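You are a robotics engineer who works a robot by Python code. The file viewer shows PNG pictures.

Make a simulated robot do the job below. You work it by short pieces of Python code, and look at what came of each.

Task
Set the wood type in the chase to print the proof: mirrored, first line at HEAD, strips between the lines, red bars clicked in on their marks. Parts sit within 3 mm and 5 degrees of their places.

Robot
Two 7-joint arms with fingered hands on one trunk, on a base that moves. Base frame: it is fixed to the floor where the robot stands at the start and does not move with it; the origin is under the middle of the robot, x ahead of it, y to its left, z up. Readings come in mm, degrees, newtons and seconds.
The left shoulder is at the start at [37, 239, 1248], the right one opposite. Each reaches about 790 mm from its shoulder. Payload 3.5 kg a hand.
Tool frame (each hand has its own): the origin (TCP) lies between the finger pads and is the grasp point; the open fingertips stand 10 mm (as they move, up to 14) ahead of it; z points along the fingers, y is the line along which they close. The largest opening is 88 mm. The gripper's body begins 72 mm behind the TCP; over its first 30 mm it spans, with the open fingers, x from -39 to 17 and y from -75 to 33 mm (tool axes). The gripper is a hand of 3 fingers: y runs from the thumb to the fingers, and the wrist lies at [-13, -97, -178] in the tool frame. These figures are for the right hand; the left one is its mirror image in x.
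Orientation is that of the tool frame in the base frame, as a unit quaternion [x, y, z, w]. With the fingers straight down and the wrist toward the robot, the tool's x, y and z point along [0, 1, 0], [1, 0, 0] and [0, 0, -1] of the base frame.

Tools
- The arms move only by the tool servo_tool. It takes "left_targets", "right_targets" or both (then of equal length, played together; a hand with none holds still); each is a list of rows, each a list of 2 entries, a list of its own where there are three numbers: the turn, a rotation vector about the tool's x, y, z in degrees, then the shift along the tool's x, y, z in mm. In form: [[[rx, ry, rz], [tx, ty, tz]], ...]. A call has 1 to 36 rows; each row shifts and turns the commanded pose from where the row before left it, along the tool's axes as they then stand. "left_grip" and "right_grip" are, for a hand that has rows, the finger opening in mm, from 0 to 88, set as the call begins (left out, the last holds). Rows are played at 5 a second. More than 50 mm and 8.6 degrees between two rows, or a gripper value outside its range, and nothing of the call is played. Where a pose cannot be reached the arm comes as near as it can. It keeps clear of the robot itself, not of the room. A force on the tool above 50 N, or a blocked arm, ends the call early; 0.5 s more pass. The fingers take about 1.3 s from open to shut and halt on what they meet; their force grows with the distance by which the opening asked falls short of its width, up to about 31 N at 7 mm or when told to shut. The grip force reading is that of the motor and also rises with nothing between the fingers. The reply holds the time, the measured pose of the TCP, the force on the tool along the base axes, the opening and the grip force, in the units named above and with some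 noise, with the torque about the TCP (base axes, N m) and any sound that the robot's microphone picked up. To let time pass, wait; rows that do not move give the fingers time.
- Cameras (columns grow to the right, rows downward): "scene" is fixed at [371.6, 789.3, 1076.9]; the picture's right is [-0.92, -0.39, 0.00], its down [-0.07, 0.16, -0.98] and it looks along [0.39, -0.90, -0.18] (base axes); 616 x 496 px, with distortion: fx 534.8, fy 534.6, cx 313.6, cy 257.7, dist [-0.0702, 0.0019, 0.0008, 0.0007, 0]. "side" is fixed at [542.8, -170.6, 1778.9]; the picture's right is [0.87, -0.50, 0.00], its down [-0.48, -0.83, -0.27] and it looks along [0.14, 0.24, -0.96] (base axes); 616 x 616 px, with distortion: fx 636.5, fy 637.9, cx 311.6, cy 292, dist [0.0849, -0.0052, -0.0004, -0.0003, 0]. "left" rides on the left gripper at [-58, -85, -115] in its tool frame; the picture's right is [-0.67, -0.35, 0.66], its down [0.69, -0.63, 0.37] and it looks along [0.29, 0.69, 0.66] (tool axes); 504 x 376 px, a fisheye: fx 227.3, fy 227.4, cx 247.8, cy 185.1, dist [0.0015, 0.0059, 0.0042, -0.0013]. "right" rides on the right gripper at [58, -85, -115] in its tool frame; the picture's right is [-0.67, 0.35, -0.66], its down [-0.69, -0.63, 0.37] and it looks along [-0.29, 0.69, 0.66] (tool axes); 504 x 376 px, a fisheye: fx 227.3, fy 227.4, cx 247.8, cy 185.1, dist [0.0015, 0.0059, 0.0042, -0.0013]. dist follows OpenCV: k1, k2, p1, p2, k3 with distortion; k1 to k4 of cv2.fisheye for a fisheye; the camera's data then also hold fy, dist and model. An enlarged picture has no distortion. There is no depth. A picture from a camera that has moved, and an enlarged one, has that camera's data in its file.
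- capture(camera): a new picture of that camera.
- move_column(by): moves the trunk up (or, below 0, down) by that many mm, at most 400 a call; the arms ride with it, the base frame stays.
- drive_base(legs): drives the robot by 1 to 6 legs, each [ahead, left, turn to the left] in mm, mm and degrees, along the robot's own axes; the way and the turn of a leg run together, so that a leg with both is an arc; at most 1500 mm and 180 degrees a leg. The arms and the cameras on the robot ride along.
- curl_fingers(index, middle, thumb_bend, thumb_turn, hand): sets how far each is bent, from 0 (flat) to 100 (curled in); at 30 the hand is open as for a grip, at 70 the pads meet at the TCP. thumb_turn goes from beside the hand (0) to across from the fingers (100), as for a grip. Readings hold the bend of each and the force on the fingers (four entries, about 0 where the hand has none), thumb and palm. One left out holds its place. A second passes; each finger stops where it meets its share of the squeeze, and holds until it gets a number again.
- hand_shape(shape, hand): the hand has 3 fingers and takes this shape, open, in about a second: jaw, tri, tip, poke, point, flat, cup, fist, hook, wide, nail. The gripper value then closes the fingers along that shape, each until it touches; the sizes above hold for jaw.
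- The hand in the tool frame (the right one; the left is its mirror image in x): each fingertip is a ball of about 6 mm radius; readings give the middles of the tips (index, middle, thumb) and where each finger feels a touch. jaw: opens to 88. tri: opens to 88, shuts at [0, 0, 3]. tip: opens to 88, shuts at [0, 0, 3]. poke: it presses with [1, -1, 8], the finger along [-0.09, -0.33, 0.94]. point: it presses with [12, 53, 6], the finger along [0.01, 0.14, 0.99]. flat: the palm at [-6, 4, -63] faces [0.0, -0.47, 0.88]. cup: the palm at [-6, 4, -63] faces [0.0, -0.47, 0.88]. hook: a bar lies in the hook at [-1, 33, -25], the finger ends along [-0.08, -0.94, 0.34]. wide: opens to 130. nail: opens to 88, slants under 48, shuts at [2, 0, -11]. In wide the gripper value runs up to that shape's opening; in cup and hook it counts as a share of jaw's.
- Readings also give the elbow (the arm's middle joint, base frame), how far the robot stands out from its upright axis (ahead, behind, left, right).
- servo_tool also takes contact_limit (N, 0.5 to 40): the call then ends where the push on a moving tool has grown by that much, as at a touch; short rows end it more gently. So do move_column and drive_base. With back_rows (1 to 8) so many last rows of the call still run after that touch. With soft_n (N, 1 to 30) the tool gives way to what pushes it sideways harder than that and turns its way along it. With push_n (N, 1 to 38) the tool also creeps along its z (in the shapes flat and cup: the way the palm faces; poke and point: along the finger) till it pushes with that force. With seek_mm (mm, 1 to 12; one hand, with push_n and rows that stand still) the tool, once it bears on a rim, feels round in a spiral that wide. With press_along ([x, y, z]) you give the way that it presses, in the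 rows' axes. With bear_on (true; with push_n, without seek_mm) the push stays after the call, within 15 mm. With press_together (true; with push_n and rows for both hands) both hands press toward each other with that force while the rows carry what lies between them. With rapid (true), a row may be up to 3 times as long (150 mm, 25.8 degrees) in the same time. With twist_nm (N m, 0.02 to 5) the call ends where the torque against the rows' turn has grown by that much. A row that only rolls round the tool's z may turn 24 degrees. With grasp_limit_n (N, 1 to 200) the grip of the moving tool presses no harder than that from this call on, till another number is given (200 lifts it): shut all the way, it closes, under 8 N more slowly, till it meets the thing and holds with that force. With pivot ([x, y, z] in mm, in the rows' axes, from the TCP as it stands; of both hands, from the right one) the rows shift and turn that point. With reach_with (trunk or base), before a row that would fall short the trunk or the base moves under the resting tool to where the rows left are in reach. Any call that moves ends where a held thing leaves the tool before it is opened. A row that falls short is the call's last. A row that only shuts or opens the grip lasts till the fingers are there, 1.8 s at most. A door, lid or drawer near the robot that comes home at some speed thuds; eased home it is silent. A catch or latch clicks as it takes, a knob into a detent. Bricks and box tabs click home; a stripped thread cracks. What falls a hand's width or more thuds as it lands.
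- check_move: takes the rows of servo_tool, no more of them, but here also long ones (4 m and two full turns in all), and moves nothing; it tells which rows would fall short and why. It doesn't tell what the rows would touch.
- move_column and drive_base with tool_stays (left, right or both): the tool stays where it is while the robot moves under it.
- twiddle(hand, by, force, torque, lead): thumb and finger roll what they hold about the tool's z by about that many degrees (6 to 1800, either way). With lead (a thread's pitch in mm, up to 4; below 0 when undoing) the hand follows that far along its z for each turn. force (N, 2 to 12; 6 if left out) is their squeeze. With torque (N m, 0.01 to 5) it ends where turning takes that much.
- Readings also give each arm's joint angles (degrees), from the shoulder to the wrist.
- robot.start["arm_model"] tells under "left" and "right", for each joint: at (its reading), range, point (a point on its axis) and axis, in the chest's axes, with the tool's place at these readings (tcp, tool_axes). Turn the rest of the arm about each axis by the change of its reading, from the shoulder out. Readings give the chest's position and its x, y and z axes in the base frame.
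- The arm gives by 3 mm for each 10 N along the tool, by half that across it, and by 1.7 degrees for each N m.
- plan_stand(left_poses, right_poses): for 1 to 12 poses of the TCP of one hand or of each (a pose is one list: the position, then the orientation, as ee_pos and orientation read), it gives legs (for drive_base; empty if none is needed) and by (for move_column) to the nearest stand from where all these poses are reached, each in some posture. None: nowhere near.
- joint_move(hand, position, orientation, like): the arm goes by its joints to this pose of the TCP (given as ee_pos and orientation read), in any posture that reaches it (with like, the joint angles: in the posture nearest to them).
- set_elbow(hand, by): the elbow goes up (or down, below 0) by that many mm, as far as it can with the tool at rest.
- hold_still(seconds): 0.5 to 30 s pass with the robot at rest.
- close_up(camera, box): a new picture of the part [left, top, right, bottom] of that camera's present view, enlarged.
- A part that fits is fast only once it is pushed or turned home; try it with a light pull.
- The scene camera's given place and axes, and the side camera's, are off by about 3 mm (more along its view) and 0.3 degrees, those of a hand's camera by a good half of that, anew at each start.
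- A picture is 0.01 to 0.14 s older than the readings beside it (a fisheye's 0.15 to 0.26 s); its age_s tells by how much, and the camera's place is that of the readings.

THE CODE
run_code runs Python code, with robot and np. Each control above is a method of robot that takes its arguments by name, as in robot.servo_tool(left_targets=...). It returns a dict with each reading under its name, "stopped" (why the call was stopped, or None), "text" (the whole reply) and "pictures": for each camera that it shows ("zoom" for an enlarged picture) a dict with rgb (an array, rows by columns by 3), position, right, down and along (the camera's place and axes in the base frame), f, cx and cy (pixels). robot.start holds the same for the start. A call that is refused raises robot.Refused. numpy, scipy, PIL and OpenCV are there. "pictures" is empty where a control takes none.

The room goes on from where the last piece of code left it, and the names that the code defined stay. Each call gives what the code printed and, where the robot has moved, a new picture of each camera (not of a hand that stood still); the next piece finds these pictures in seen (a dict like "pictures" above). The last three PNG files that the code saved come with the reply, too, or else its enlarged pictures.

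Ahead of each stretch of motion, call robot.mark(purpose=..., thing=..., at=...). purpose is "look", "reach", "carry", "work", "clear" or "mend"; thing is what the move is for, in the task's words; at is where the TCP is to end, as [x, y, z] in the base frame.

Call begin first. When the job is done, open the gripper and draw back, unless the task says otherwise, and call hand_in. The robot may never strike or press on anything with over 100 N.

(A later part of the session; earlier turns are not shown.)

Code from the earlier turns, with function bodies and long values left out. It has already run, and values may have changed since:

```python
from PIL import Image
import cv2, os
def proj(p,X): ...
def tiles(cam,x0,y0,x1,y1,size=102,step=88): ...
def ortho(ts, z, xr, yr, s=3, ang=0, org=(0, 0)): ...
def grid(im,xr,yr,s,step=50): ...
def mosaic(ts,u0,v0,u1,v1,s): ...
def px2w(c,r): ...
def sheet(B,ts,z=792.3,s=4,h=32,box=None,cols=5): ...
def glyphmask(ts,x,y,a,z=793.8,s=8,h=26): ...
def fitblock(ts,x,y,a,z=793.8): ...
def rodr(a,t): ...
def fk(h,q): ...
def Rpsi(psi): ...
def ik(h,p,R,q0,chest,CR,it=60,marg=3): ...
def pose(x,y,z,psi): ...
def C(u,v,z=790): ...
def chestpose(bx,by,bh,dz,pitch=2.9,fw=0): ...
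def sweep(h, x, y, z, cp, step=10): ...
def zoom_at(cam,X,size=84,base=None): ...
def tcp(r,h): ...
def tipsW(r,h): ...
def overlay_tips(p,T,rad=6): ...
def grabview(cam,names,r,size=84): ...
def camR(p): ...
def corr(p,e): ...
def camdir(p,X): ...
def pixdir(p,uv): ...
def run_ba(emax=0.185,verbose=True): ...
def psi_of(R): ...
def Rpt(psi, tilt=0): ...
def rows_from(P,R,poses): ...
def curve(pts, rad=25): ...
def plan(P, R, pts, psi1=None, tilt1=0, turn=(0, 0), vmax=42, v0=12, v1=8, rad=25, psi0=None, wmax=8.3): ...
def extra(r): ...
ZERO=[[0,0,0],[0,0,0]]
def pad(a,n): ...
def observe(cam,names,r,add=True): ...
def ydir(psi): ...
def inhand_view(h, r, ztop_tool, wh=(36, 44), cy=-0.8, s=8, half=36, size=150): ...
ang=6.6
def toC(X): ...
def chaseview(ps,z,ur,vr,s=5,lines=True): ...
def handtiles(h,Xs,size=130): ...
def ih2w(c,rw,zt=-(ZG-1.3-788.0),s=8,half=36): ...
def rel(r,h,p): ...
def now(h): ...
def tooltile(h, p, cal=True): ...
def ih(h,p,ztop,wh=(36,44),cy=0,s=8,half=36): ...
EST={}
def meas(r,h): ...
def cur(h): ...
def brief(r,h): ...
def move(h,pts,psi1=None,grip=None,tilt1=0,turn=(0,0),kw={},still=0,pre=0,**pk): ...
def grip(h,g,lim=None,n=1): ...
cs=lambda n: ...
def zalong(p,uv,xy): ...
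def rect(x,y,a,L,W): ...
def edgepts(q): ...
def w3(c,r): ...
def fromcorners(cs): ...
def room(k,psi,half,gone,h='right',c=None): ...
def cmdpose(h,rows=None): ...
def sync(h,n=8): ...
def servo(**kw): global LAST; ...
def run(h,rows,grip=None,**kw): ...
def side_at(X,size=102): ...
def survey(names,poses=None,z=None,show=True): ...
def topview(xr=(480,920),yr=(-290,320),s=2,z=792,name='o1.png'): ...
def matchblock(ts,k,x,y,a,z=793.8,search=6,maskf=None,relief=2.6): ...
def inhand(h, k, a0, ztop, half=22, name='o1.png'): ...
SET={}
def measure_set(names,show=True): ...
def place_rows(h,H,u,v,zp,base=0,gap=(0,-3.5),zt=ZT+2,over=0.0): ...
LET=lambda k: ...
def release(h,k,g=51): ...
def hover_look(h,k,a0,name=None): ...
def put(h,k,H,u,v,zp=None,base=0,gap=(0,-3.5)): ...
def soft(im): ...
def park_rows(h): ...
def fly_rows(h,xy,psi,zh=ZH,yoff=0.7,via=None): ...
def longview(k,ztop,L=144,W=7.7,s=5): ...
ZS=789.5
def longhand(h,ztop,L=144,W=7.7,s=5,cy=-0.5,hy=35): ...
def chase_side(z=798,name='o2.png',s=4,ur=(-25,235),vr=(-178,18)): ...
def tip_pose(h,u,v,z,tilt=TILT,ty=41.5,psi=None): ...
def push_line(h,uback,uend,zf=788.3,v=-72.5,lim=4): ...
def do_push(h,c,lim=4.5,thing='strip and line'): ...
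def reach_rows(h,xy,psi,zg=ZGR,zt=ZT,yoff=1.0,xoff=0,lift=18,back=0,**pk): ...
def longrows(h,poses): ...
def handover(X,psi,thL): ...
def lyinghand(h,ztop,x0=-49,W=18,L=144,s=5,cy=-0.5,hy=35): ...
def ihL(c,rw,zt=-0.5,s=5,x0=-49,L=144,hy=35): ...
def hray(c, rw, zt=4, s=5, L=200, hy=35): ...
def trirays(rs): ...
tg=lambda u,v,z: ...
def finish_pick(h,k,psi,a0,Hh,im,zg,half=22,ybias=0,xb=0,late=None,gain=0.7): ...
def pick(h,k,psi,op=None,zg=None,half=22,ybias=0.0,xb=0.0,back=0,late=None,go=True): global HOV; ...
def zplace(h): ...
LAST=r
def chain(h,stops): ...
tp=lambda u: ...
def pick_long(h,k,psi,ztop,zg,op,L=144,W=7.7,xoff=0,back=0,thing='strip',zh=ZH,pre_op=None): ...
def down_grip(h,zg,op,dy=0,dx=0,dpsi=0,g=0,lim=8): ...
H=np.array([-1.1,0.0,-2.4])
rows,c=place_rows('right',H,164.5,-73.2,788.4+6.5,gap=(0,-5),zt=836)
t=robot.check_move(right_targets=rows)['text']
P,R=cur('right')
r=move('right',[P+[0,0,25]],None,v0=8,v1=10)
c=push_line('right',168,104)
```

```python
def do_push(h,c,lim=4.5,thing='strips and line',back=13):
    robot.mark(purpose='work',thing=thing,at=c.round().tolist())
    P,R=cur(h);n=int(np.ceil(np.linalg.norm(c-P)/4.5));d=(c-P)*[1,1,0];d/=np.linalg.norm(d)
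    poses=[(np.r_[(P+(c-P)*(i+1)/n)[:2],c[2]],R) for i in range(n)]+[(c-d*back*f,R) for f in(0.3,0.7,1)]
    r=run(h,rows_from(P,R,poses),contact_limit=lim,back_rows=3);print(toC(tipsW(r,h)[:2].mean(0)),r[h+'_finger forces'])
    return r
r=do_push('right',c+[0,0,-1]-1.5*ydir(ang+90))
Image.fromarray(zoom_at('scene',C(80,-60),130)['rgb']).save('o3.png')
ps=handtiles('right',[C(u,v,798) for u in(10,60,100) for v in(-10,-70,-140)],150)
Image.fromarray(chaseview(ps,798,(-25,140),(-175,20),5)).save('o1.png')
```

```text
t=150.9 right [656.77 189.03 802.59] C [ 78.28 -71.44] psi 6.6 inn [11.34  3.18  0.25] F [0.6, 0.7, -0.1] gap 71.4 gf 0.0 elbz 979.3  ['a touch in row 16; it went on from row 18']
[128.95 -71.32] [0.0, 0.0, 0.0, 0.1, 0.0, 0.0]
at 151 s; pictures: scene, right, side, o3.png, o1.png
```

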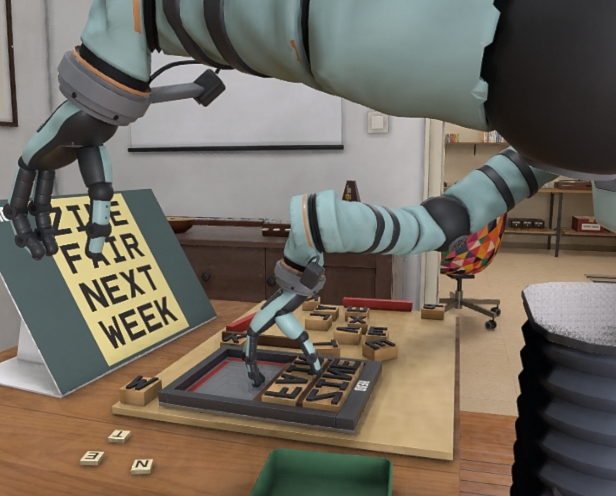

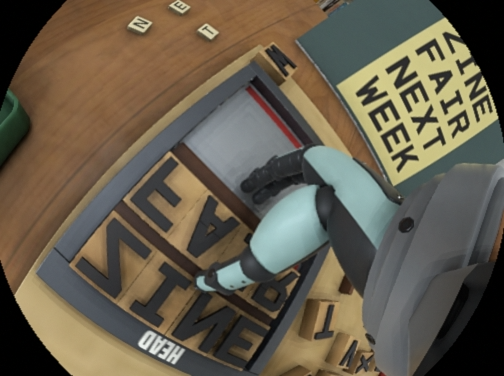

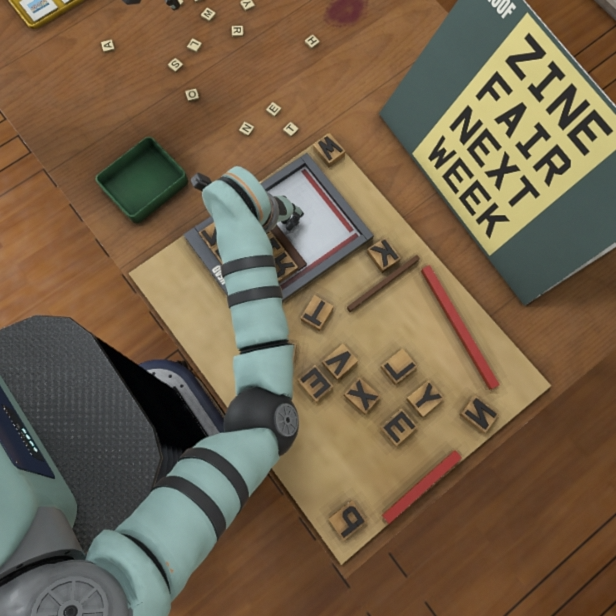

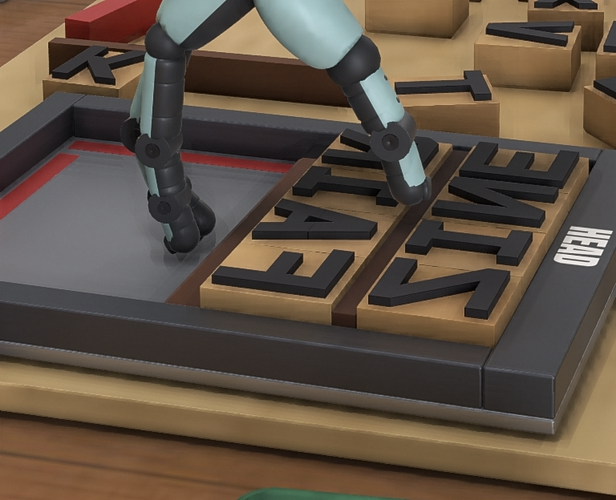

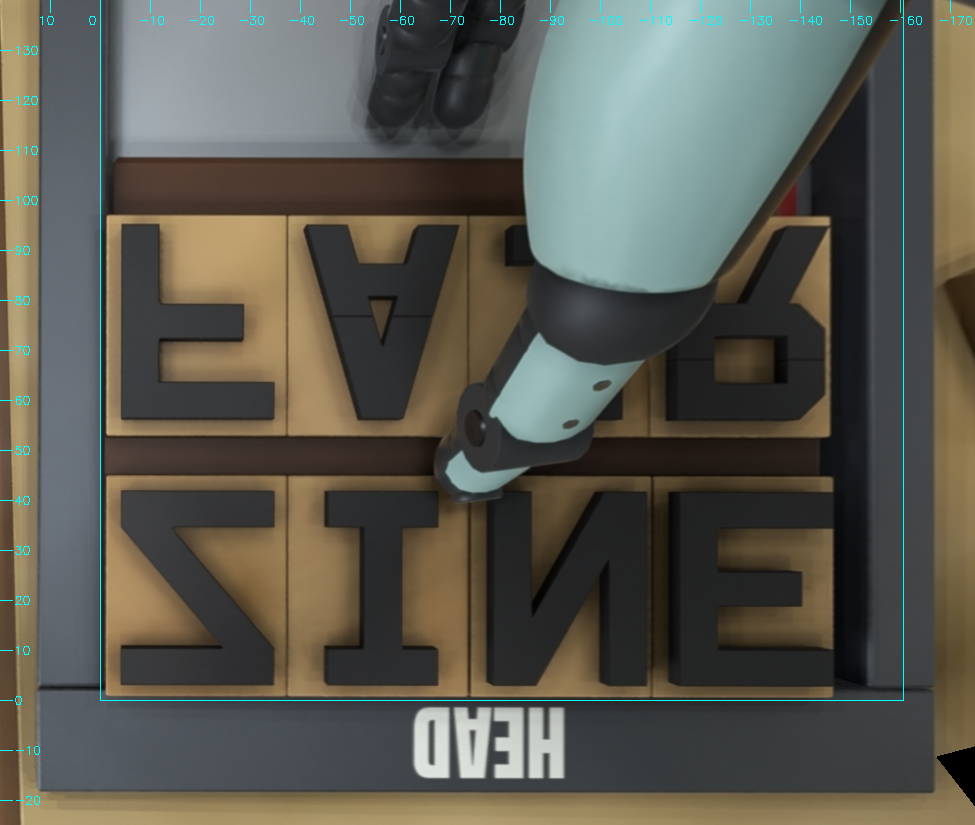

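```python
EST['right']['P'],EST['right']['R']=meas(LAST,'right');sync('right')
_servo0=servo
def servo(**kw):
    r=_servo0(**kw)
    if 'back_rows' in kw:
        for h in('left','right'):
            if kw.get(h+'_targets'):
                EST[h]['P'],EST[h]['R']=meas(r,h);sync(h);EST[h]['inn']=EST[h]['Pm']-EST[h]['P']
    return r
for k,j in(('F',0),('A',1),('I2',2),('R',3)):SET[k]=np.array([74,-18.8-36*j,0.])
ps=handtiles('right',[C(105,v,786) for v in(-10,-50,-90)],110)
Image.fromarray(chaseview(ps,786,(80,140),(-120,10),9)).save('o1.png')
ps=[side_at(C(105,v,786)) for v in(-30,-120)]
Image.fromarray(chaseview(ps,786,(80,140),(-170,10),7)).save('o2.png')
Image.fromarray(zoom_at('scene',C(105,-40,786),102)['rgb']).save('o3.png')
P,R=cur('right');T=P+np.array(LAST['right_fingertips'])@R.T;print([toC(t) for t in T],T[:,2])
```

```text
sync right [ 1.12 -1.38 -0.32] [-0.05  0.25  0.04] rms 0.23
[array([130.05, -66.02]), array([129.15, -79.72]), array([ 48.7 , -70.84])] [786.38 787.48 813.4 ]
at 151 s; pictures: scene, side, o1.png, o2.png, o3.png
```

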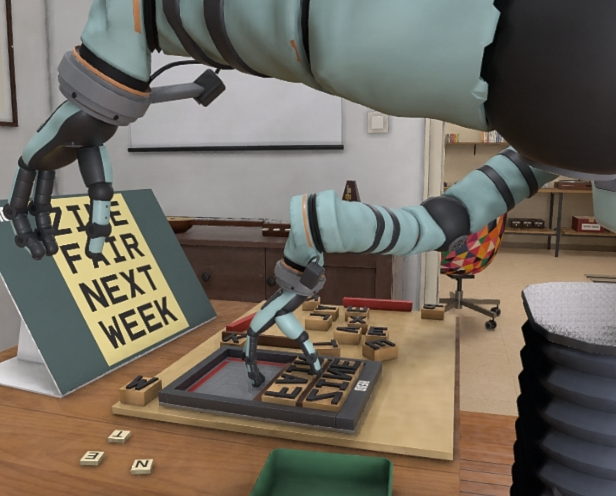

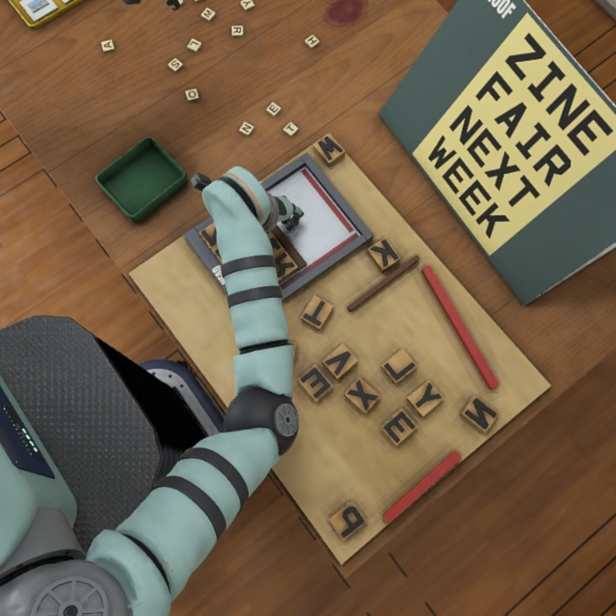

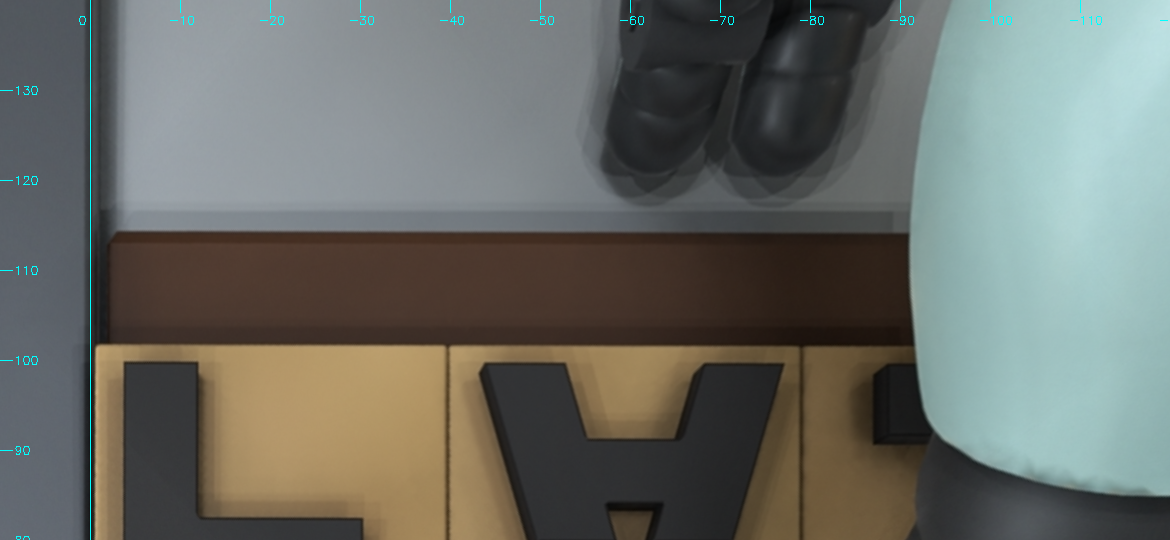

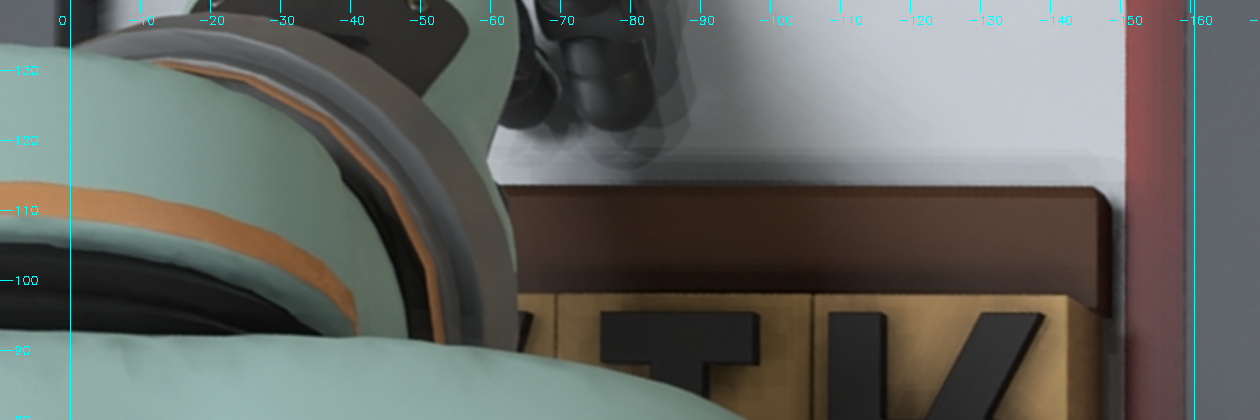

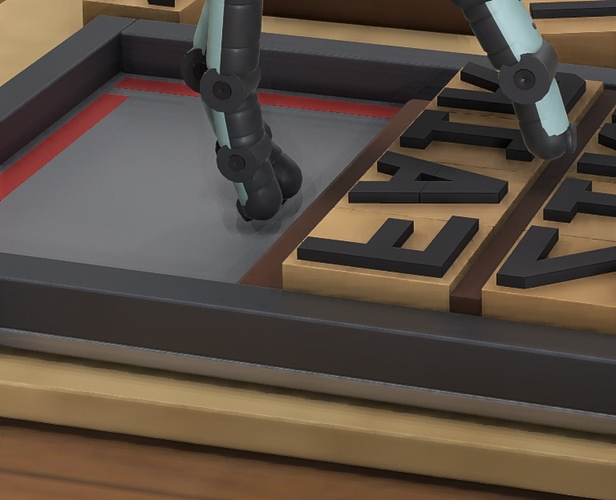

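```python
h='right';P,R=cur(h);e1=ydir(ang);e2=ydir(ang+90)
robot.mark(purpose='mend',thing='strip',at=(P-22*e1).round().tolist())
a=P+[0,0,11]-1.3*e2;b=a-22.5*e1
poses=[(P+[0,0,5],R),(a-4*e1,R),(a-14*e1,R),(b,R)]+[(b-[0,0,d],R) for d in(2,4,5.5,7,8.5)]
e=b-[0,0,8.5];poses+=[(e+d*e1,R) for d in(3,9,16,23,28)]
r=run(h,rows_from(P,R,poses)+[ZERO],contact_limit=3,back_rows=6)
print(r['right_finger forces'],[toC(t) for t in tipsW(r,h)],tipsW(r,h)[:,2])
ps=[side_at(C(125,v,786)) for v in(-30,-120)]
Image.fromarray(chaseview(ps,786,(80,170),(-170,10),6)).save('o2.png')
Image.fromarray(zoom_at('scene',C(125,-40,786),102)['rgb']).save('o3.png')
```

```text
sync right [-0.43  0.56 -1.23] [-0.02  0.25  0.1 ] rms 0.26
t=155.1 right [674.75 190.16 808.43] C [ 96.27 -72.38] psi 6.6 inn [ 0.43 -0.56  1.23] F [0.9, 0.4, 0.5] gap 71.8 gf 0.1 elbz 983.9  ['a touch in row 9; it went on from row 10']
[0.0, 0.0, 0.0, 0.0, 0.0, 0.1] [array([135.38, -66.67]), array([135.59, -80.47]), array([ 54.03, -71.51])] [793.55 795.52 820.57]
at 155 s; pictures: scene, right, side, o2.png, o3.png
```

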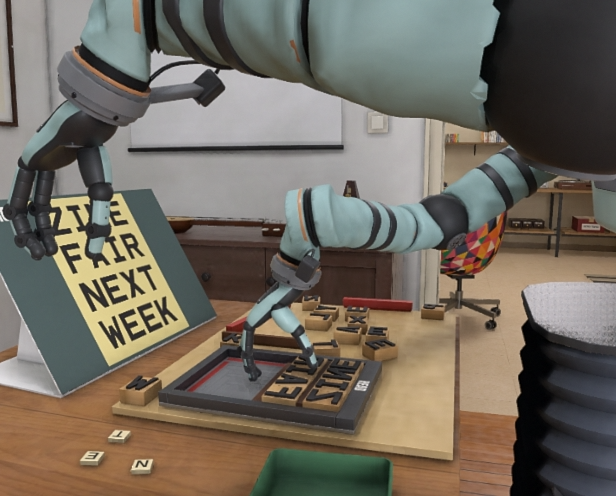

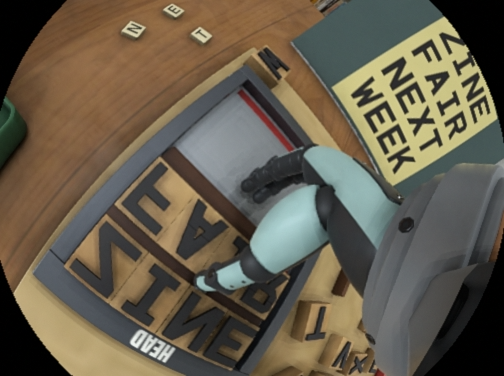

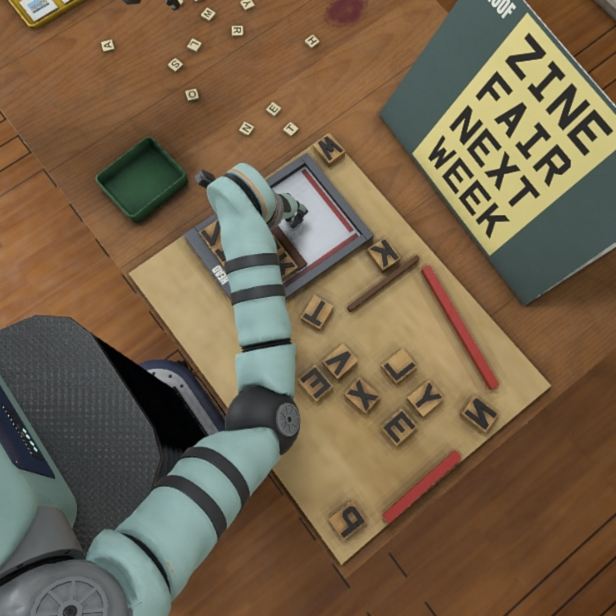

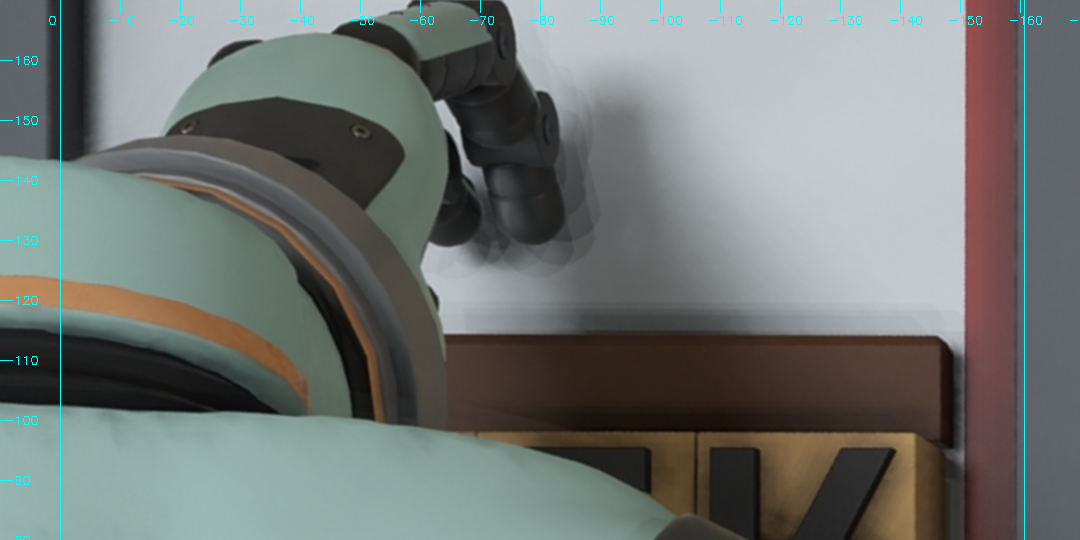

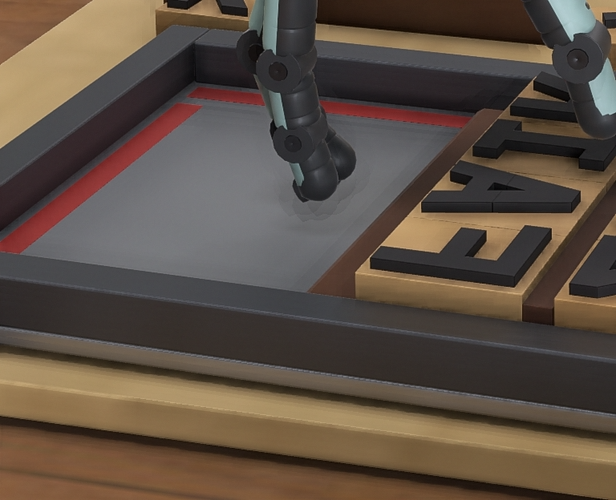

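```python
P,R=cur(h);z0=P[2];b=P-28*e1
robot.mark(purpose='mend',thing='strip',at=P.round().tolist())
poses=[(P-6*e1+[0,0,3],R),(P-18*e1+[0,0,4],R),(b+[0,0,3],R),(b+[0,0,0],R),(b+[0,0,-2.2],R),(b+[0,0,-2.2],R)]+[(b+d*e1+[0,0,-2.2],R) for d in(3,9,16,23,28)]
r=run(h,rows_from(P,R,poses)+[ZERO])
print(r['right_finger forces'],[toC(t) for t in tipsW(r,h)],tipsW(r,h)[:,2])
ps=[side_at(C(125,v,786)) for v in(-30,-120)]
Image.fromarray(chaseview(ps,786,(80,170),(-170,10),6)).save('o2.png')
Image.fromarray(zoom_at('scene',C(125,-40,786),102)['rgb']).save('o3.png')
```

```text
t=157.9 right [674.75 190.16 806.23] C [ 96.27 -72.38] psi 6.6 inn [1.02 0.98 1.44] F [0.6, -0.1, 0.1] gap 70.3 gf 0.0 elbz 982.9  
[0.0, 0.1, 0.0, 0.1, 0.0, 0.1] [array([136.62, -65.28]), array([136.67, -79.58]), array([ 55.15, -70.64])] [793.93 794.36 819.53]
at 158 s; pictures: scene, side, o2.png, o3.png
```

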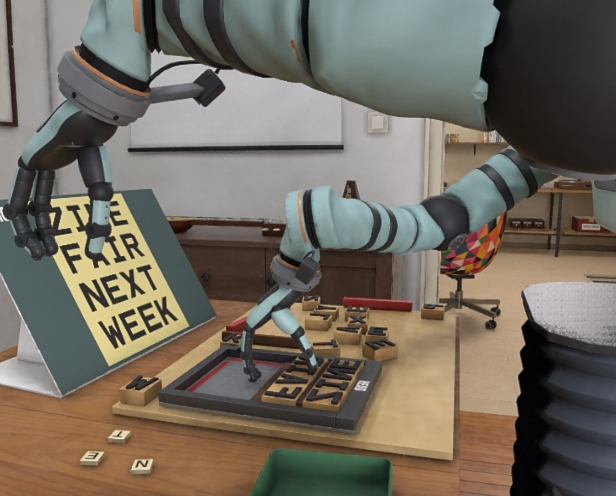

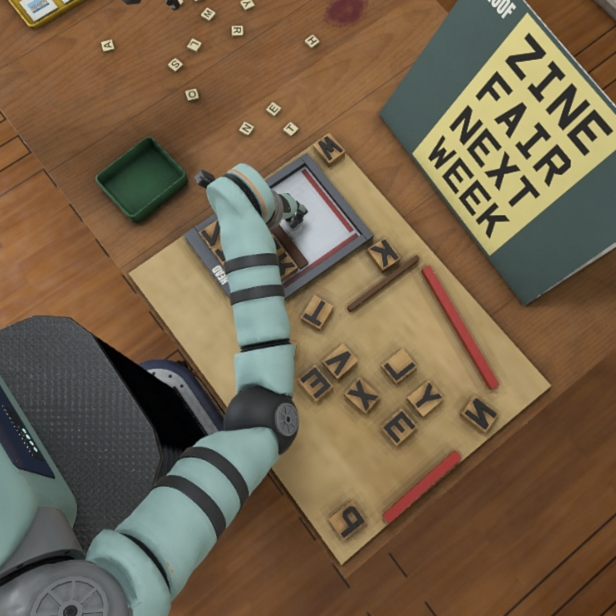

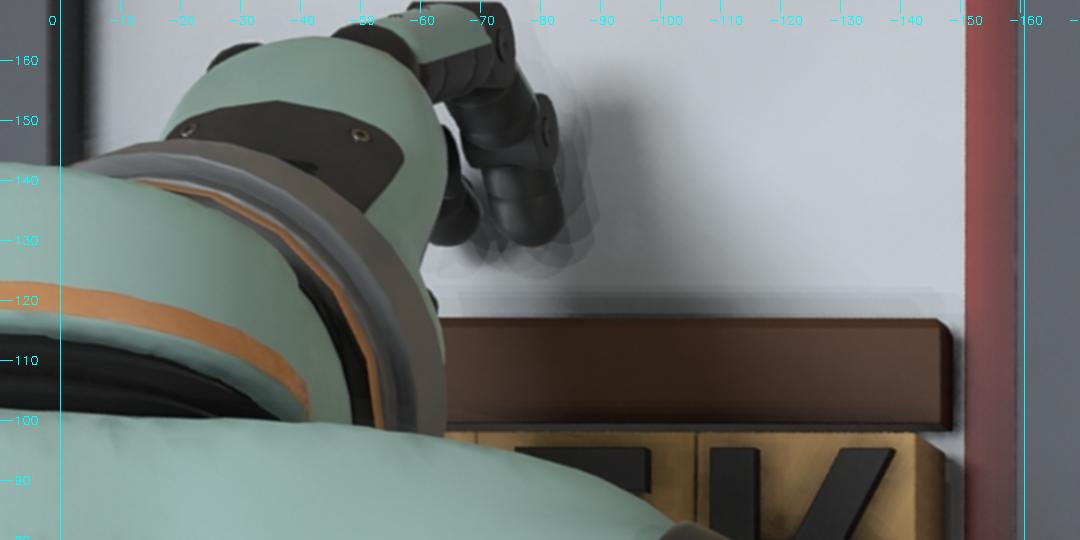

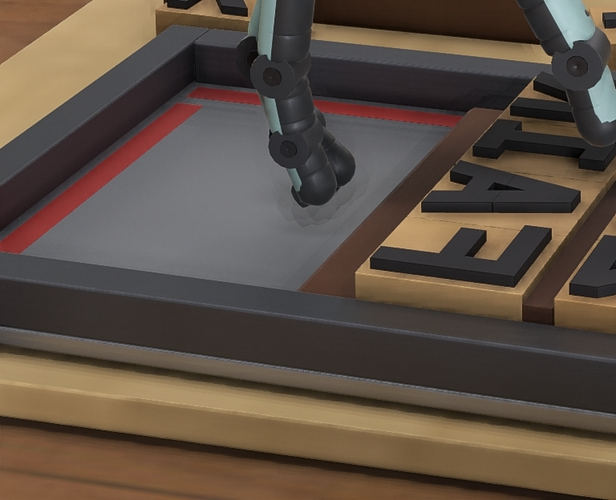

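```python
QT=Rpt(ang,-9);th=np.array([0.3,-49.7,1.7])
pT=C(109.5,-32,795.3)-QT@th
P,R=cur('right');WAIT=np.array([690,-80,915.])
rr=rows_from(P,R,plan(P,R,[P+[0,0,45],WAIT],13,-25,turn=(35,0),v0=10))
P,R=cur('left');rl=[ZERO]*4+rows_from(P,R,plan(P,R,[pT+[0,0,60],pT],ang,-9,turn=(0,35),v1=4))+[ZERO]*2
n=max(len(rr),len(rl));rr=pad(rr,n);rl=pad(rl,n)
t=robot.check_move(left_targets=rl,right_targets=rr)['text'];print(n,t);assert t.startswith('every')
robot.mark(purpose='mend',thing='strip',at=pT.round().tolist())
r=servo(left_targets=rl,right_targets=rr,left_grip=88);brief(r,'left');brief(r,'right');print(r['right_elbow'],[toC(t) for t in tipsW(r,'left')],tipsW(r,'left')[:,2])
Image.fromarray(zoom_at('scene',C(125,-40,795),102)['rgb']).save('o3.png')
ps=handtiles('left',[C(105,v,786) for v in(-10,-50,-100,-140)],130)
Image.fromarray(chaseview(ps,786,(80,170),(-170,10),6)).save('o1.png')
```

```text
17 every row is in reach
left fingertips at the last pose, as now bent (base frame): [[754.0, 234.0, 806.0], [753.0, 249.0, 806.0], [708.0, 234.0, 799.0]]
right fingertips at the last pose, as now bent (base frame): [[727.0, -66.0, 930.0], [731.0, -80.0, 930.0], [653.0, -89.0, 895.0]]
t=162.0 left [731.79 237.11 804.76] C [158.32 -32.3 ] psi 6.6 inn [-0.35  1.5   0.68] F [0.2, -0.1, -0.3] gap 80.6 gf 0.1 elbz 971.2  
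t=162.0 right [690. -80. 915.] C [  80.37 -342.51] psi 13.0 inn [0.82 0.22 0.83] F [-0.3, -0.1, 0.0] gap 70.6 gf 0.0 elbz 1009.5  
[443.4, -403.7, 1009.5] [array([206.81, -36.76]), array([206.29, -22.56]), array([108.3, -31.4])] [810.93 809.83 797.55]
at 164 s; pictures: scene, right, left, side, o3.png, o1.png
```

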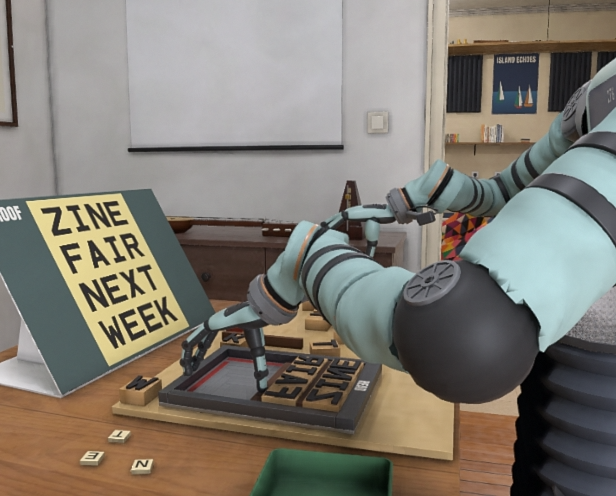

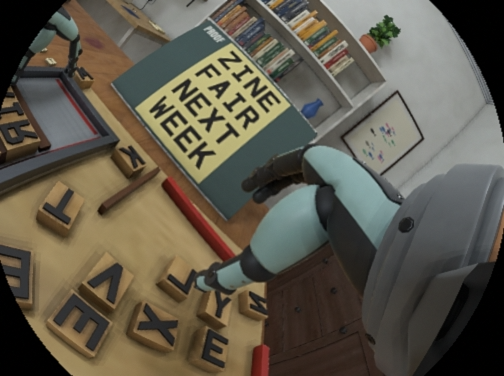

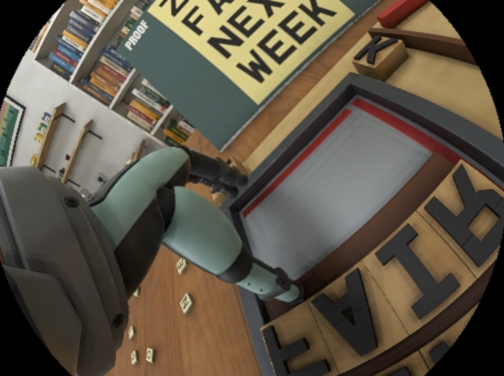

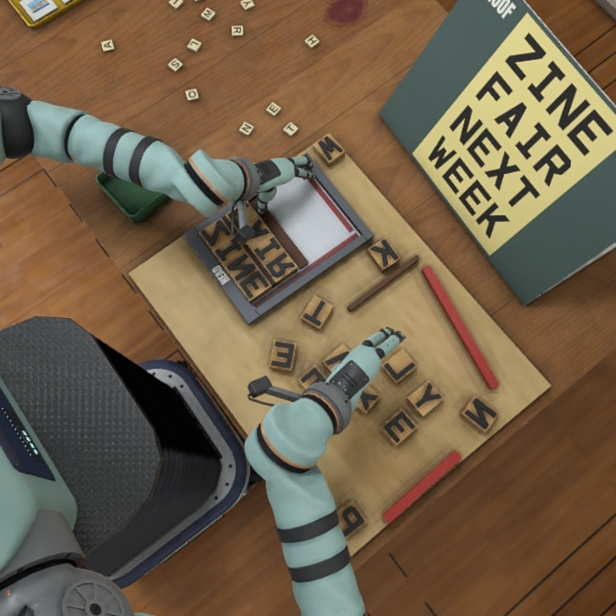

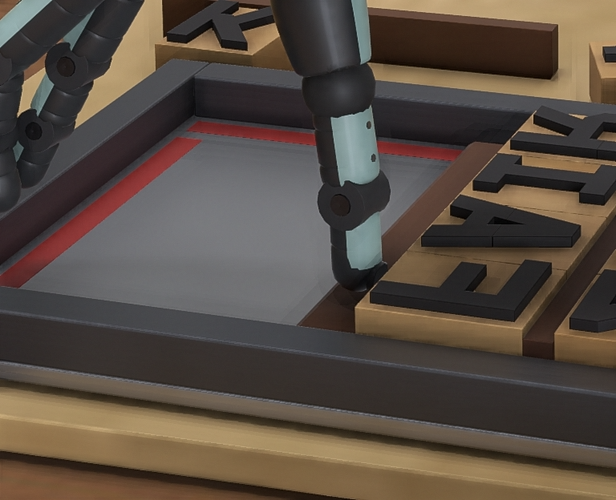

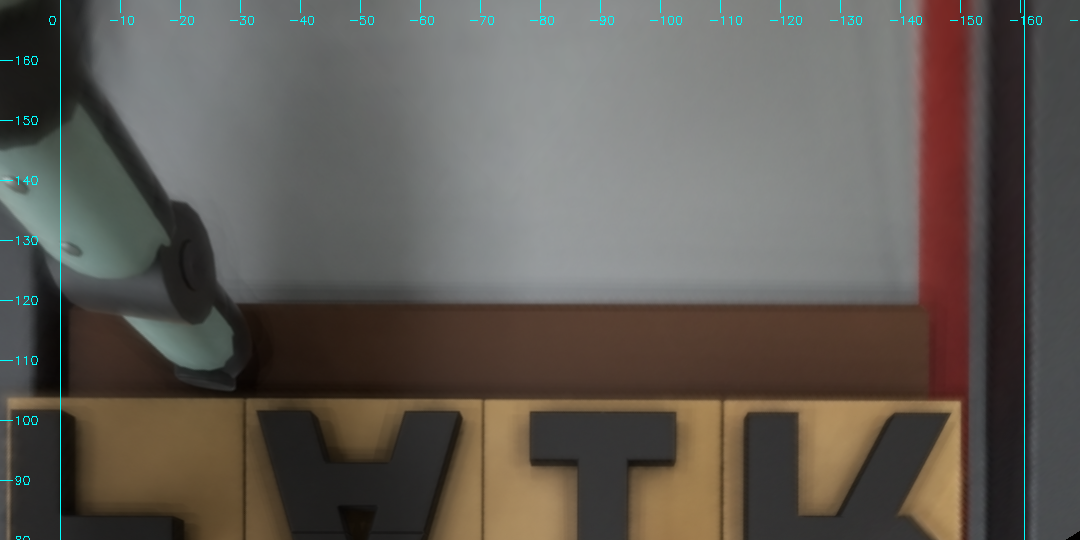

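```python
h='left';P,R=cur(h)
robot.mark(purpose='mend',thing='strip',at=(P+26*e1).round().tolist())
poses=[(P+[0,0,-2.5],R)]*4+[(P+[0,0,-2.5]+d*e1,R) for d in(2,6,11,16,21,25,27)]
r=run(h,rows_from(P,R,poses)+[ZERO],push_n=3,press_along=(R.T@[0,0,-1]).round(4).tolist())
print(r['left_finger forces'],r.get('left_touch'),r['left_fingertips'],[toC(t) for t in tipsW(r,'left')],tipsW(r,'left')[:,2])
ps=[side_at(C(125,v,786)) for v in(-30,-120)]
Image.fromarray(chaseview(ps,786,(80,170),(-170,10),6)).save('o2.png')
Image.fromarray(zoom_at('scene',C(125,-40,795),102)['rgb']).save('o3.png')
ps=handtiles('left',[C(115,v,786) for v in(-10,-50,-100,-140)],130)
Image.fromarray(chaseview(ps,786,(80,170),(-170,10),6)).save('o1.png')
```

```text
sync left [ 0.3   0.45 -1.36] [-0.47 -0.14 -0.04] rms 0.29
t=166.7 left [757.84 241.06 800.11] C [184.66 -31.37] psi 6.6 inn [-0.3  -0.45  1.36] F [-0.5, -0.3, 3.9] gap 77.3 gf 0.1 elbz 973.2  
[0.1, 0.1, 0.0, 0.0, 4.4, 0.1] [None, None, [-4.3, -52.2, 7.2]] [[-5.0, 49.8, 2.6], [9.2, 49.1, 3.6], [-0.6, -47.2, 1.6]] [array([233.63, -36.67]), array([233.09, -22.47]), array([137.5 , -32.24])] [806.2  805.11 793.22]
at 171 s; pictures: scene, left, side, o2.png, o3.png, o1.png
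```

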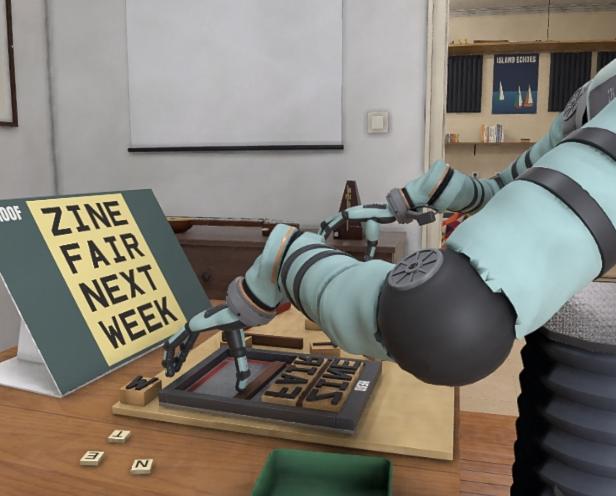

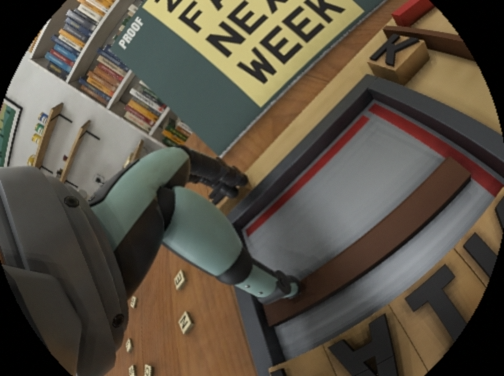

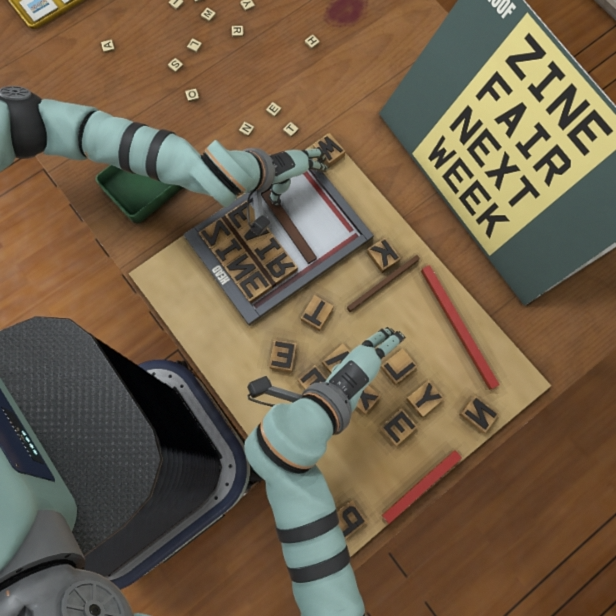

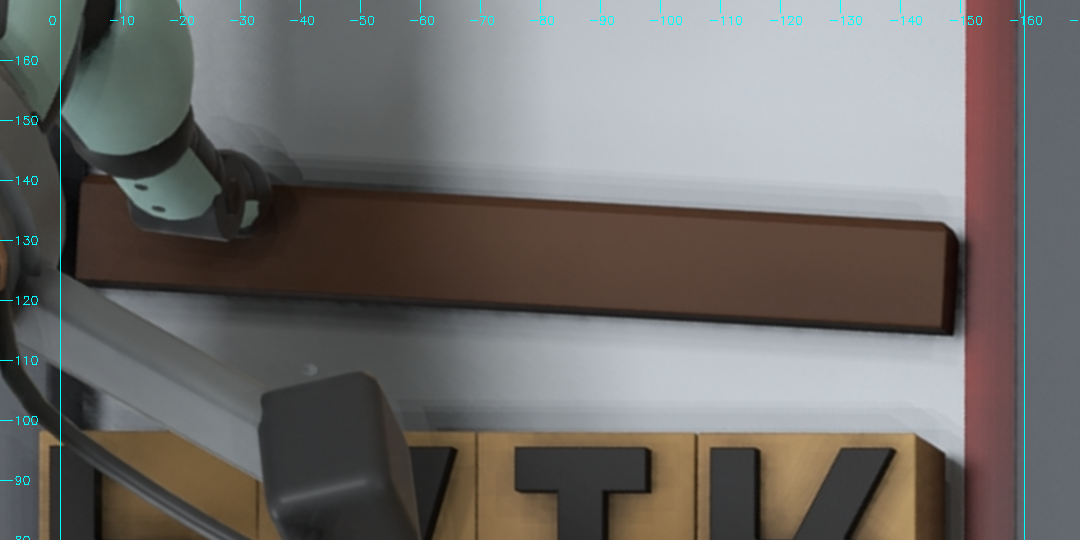

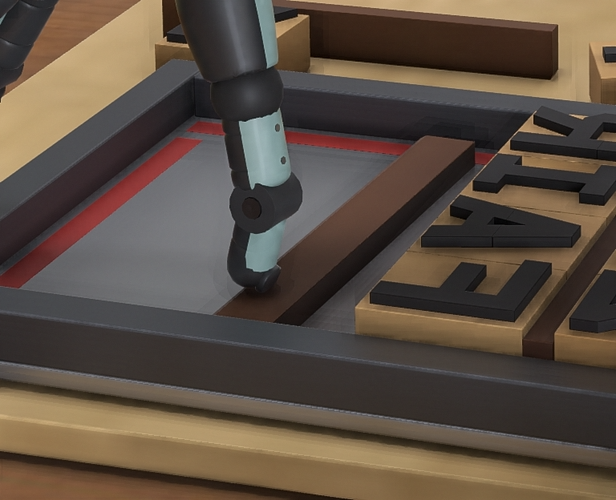

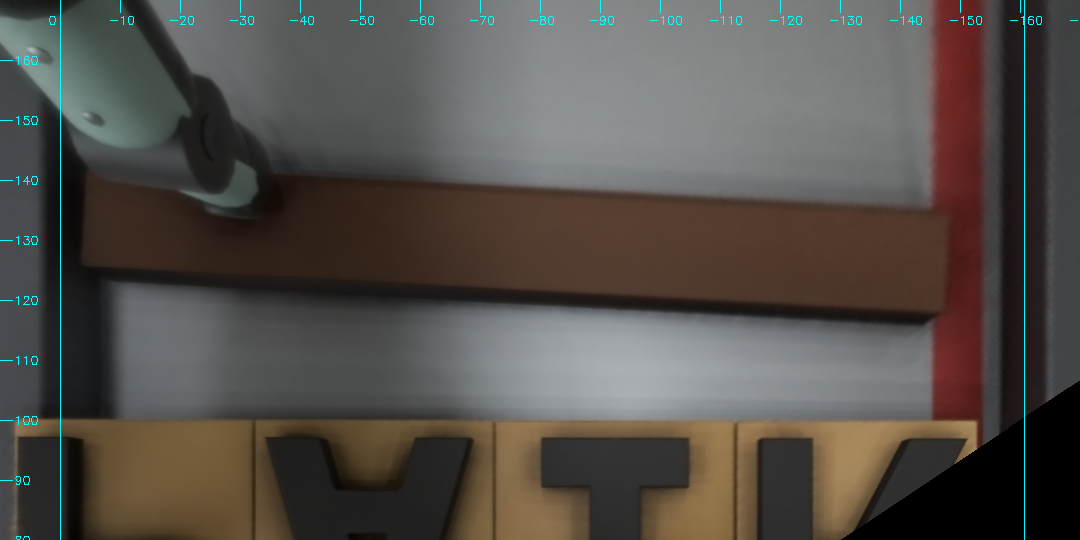

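```python
P,R=cur(h);psiS=ang-3.2;g=C(131.9,-30,797)
robot.mark(purpose='mend',thing='strip',at=C(132,-30,789).round().tolist())
r=move(h,[P+[0,0,20]],None,tilt1=-7,v0=8,v1=12)
P,R=cur(h)
r=move(h,[np.r_[g[:2],820],g],psiS-1,grip=27,tilt1=-2.5,turn=(0,15),vmax=14,v0=8,v1=4,rad=10,still=2)
print(r['left_fingertips'],tipsW(r,'left')[:,2])
Image.fromarray(zoom_at('scene',C(125,-40,795),102)['rgb']).save('o3.png')
ps=handtiles('left',[C(125,v,786) for v in(-10,-50,-100,-140)],130)
im=chaseview(ps,786,(80,170),(-170,10),6)
for t in tipsW(r,'left'):
    u,v=toC(t);cv2.circle(im,(int((10-v)*6),int((170-u)*6)),36,(255,255,0),1)
Image.fromarray(im).save('o1.png')
```

```text
t=171.4 left [757.84 241.06 820.11] C [184.66 -31.37] psi 6.6 inn [ 0.26 -1.21 -0.16] F [-0.9, 0.7, 0.3] gap 84.4 gf 0.1 elbz 981.6  
t=173.2 left [705.27 236.36 797.  ] C [131.9 -30. ] psi 2.4 inn [0.63 0.11 0.4 ] F [-1.1, -0.1, -0.7] gap 28.0 gf 0.1 elbz 970.9  
[[-5.0, 19.2, 2.7], [8.8, 18.6, 2.9], [-0.6, -20.6, 1.9]] [795.06 794.8  794.1 ]
at 173 s; pictures: scene, left, side, o3.png, o1.png
```

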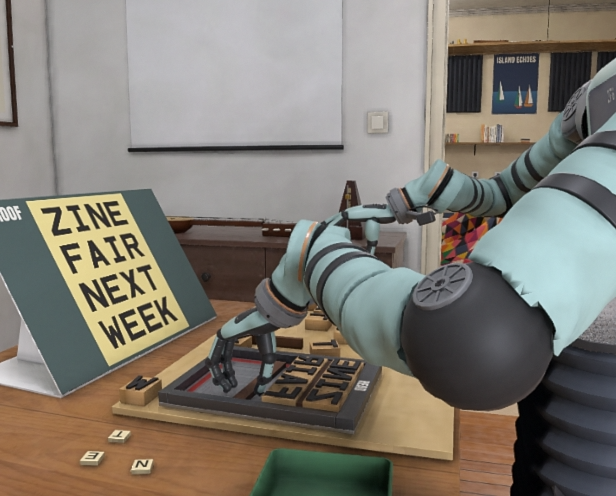

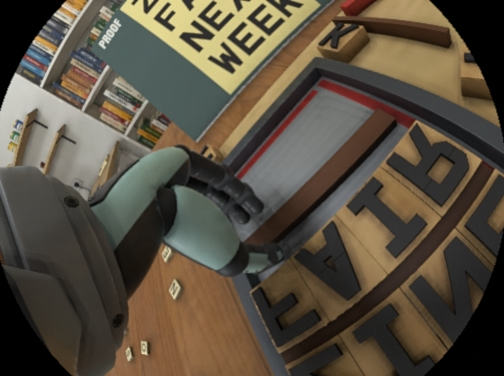

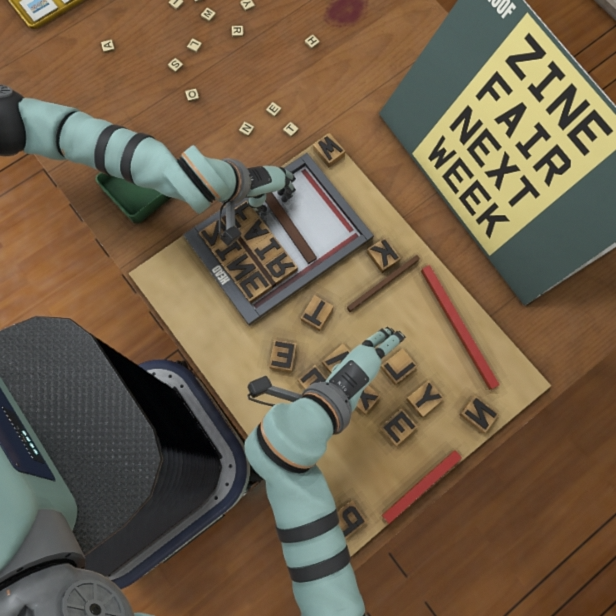

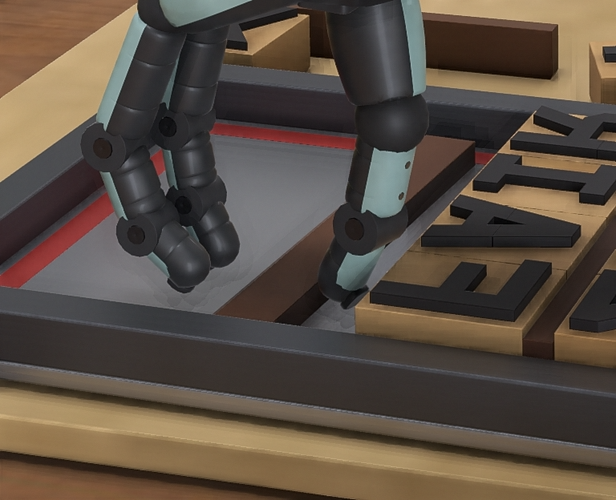

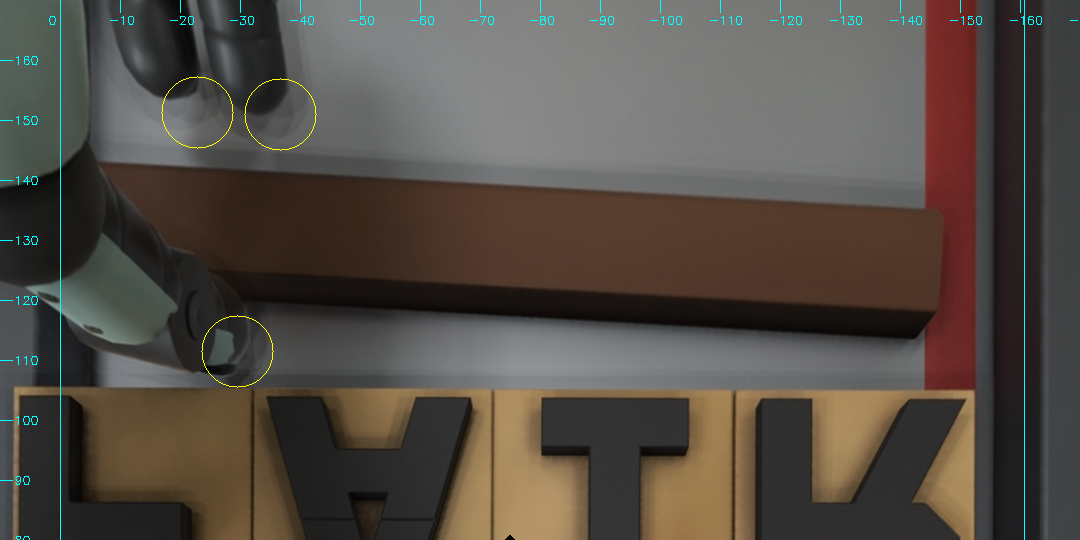

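```python
P,R=cur(h)
r=run(h,rows_from(P,R,[(P+0.7*e1+[0,0,-d],R) for d in(3,6,8,9.5,11,12.5)]),contact_limit=3.5)
print(r['left_finger forces'],tipsW(r,'left')[:,2])
r=run(h,[ZERO]*2,grip=5,grasp_limit_n=8,push_n=2)
print(r['left_finger forces'],r['left_fingertips'],r.get('left_touch'),tipsW(r,'left')[:,2])
Image.fromarray(zoom_at('scene',C(125,-40,795),102)['rgb']).save('o3.png')
Image.fromarray(lyinghand('left',786-EST['left']['Pm'][2],x0=-45)).save('o1.png')
```

```text
sync left [-1.88 -0.3  -0.33] [0.07 0.25 0.2 ] rms 0.24
t=174.8 left [706.14 236.36 789.95] C [132.76 -30.09] psi 2.2 inn [1.88 0.3  0.33] F [-0.4, -0.5, 0.9] gap 27.4 gf 0.0 elbz 971.3 STOP stopped in row 5 (left hand): the force on the tool changed by as much as was asked; the commanded pose now lies on the row's line, as far along as the tool got 
[0.0, 0.1, 0.0, 0.0, 1.4, 0.1] [788.82 788.8  787.46]
sync left [-0.51 -0.52 -0.59] [0.28 0.24 0.1 ] rms 0.29
t=176.8 left [707.   236.54 788.93] C [133.64 -30.02] psi 2.3 inn [0.51 0.52 0.59] F [0.5, -0.1, 1.6] gap 16.6 gf 7.7 elbz 971.2  
[4.9, 1.8, 0.0, 0.0, 5.8, 0.0] [[-4.3, 12.2, 3.3], [10.5, 14.6, 2.8], [0.0, -13.7, 1.4]] [[-4.0, 8.6, 4.0], [9.8, 9.2, 4.1], [0.6, -8.9, 2.2]] [787.82 788.4  788.42]
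at 177 s; pictures: scene, left, side, o3.png, o1.png
```

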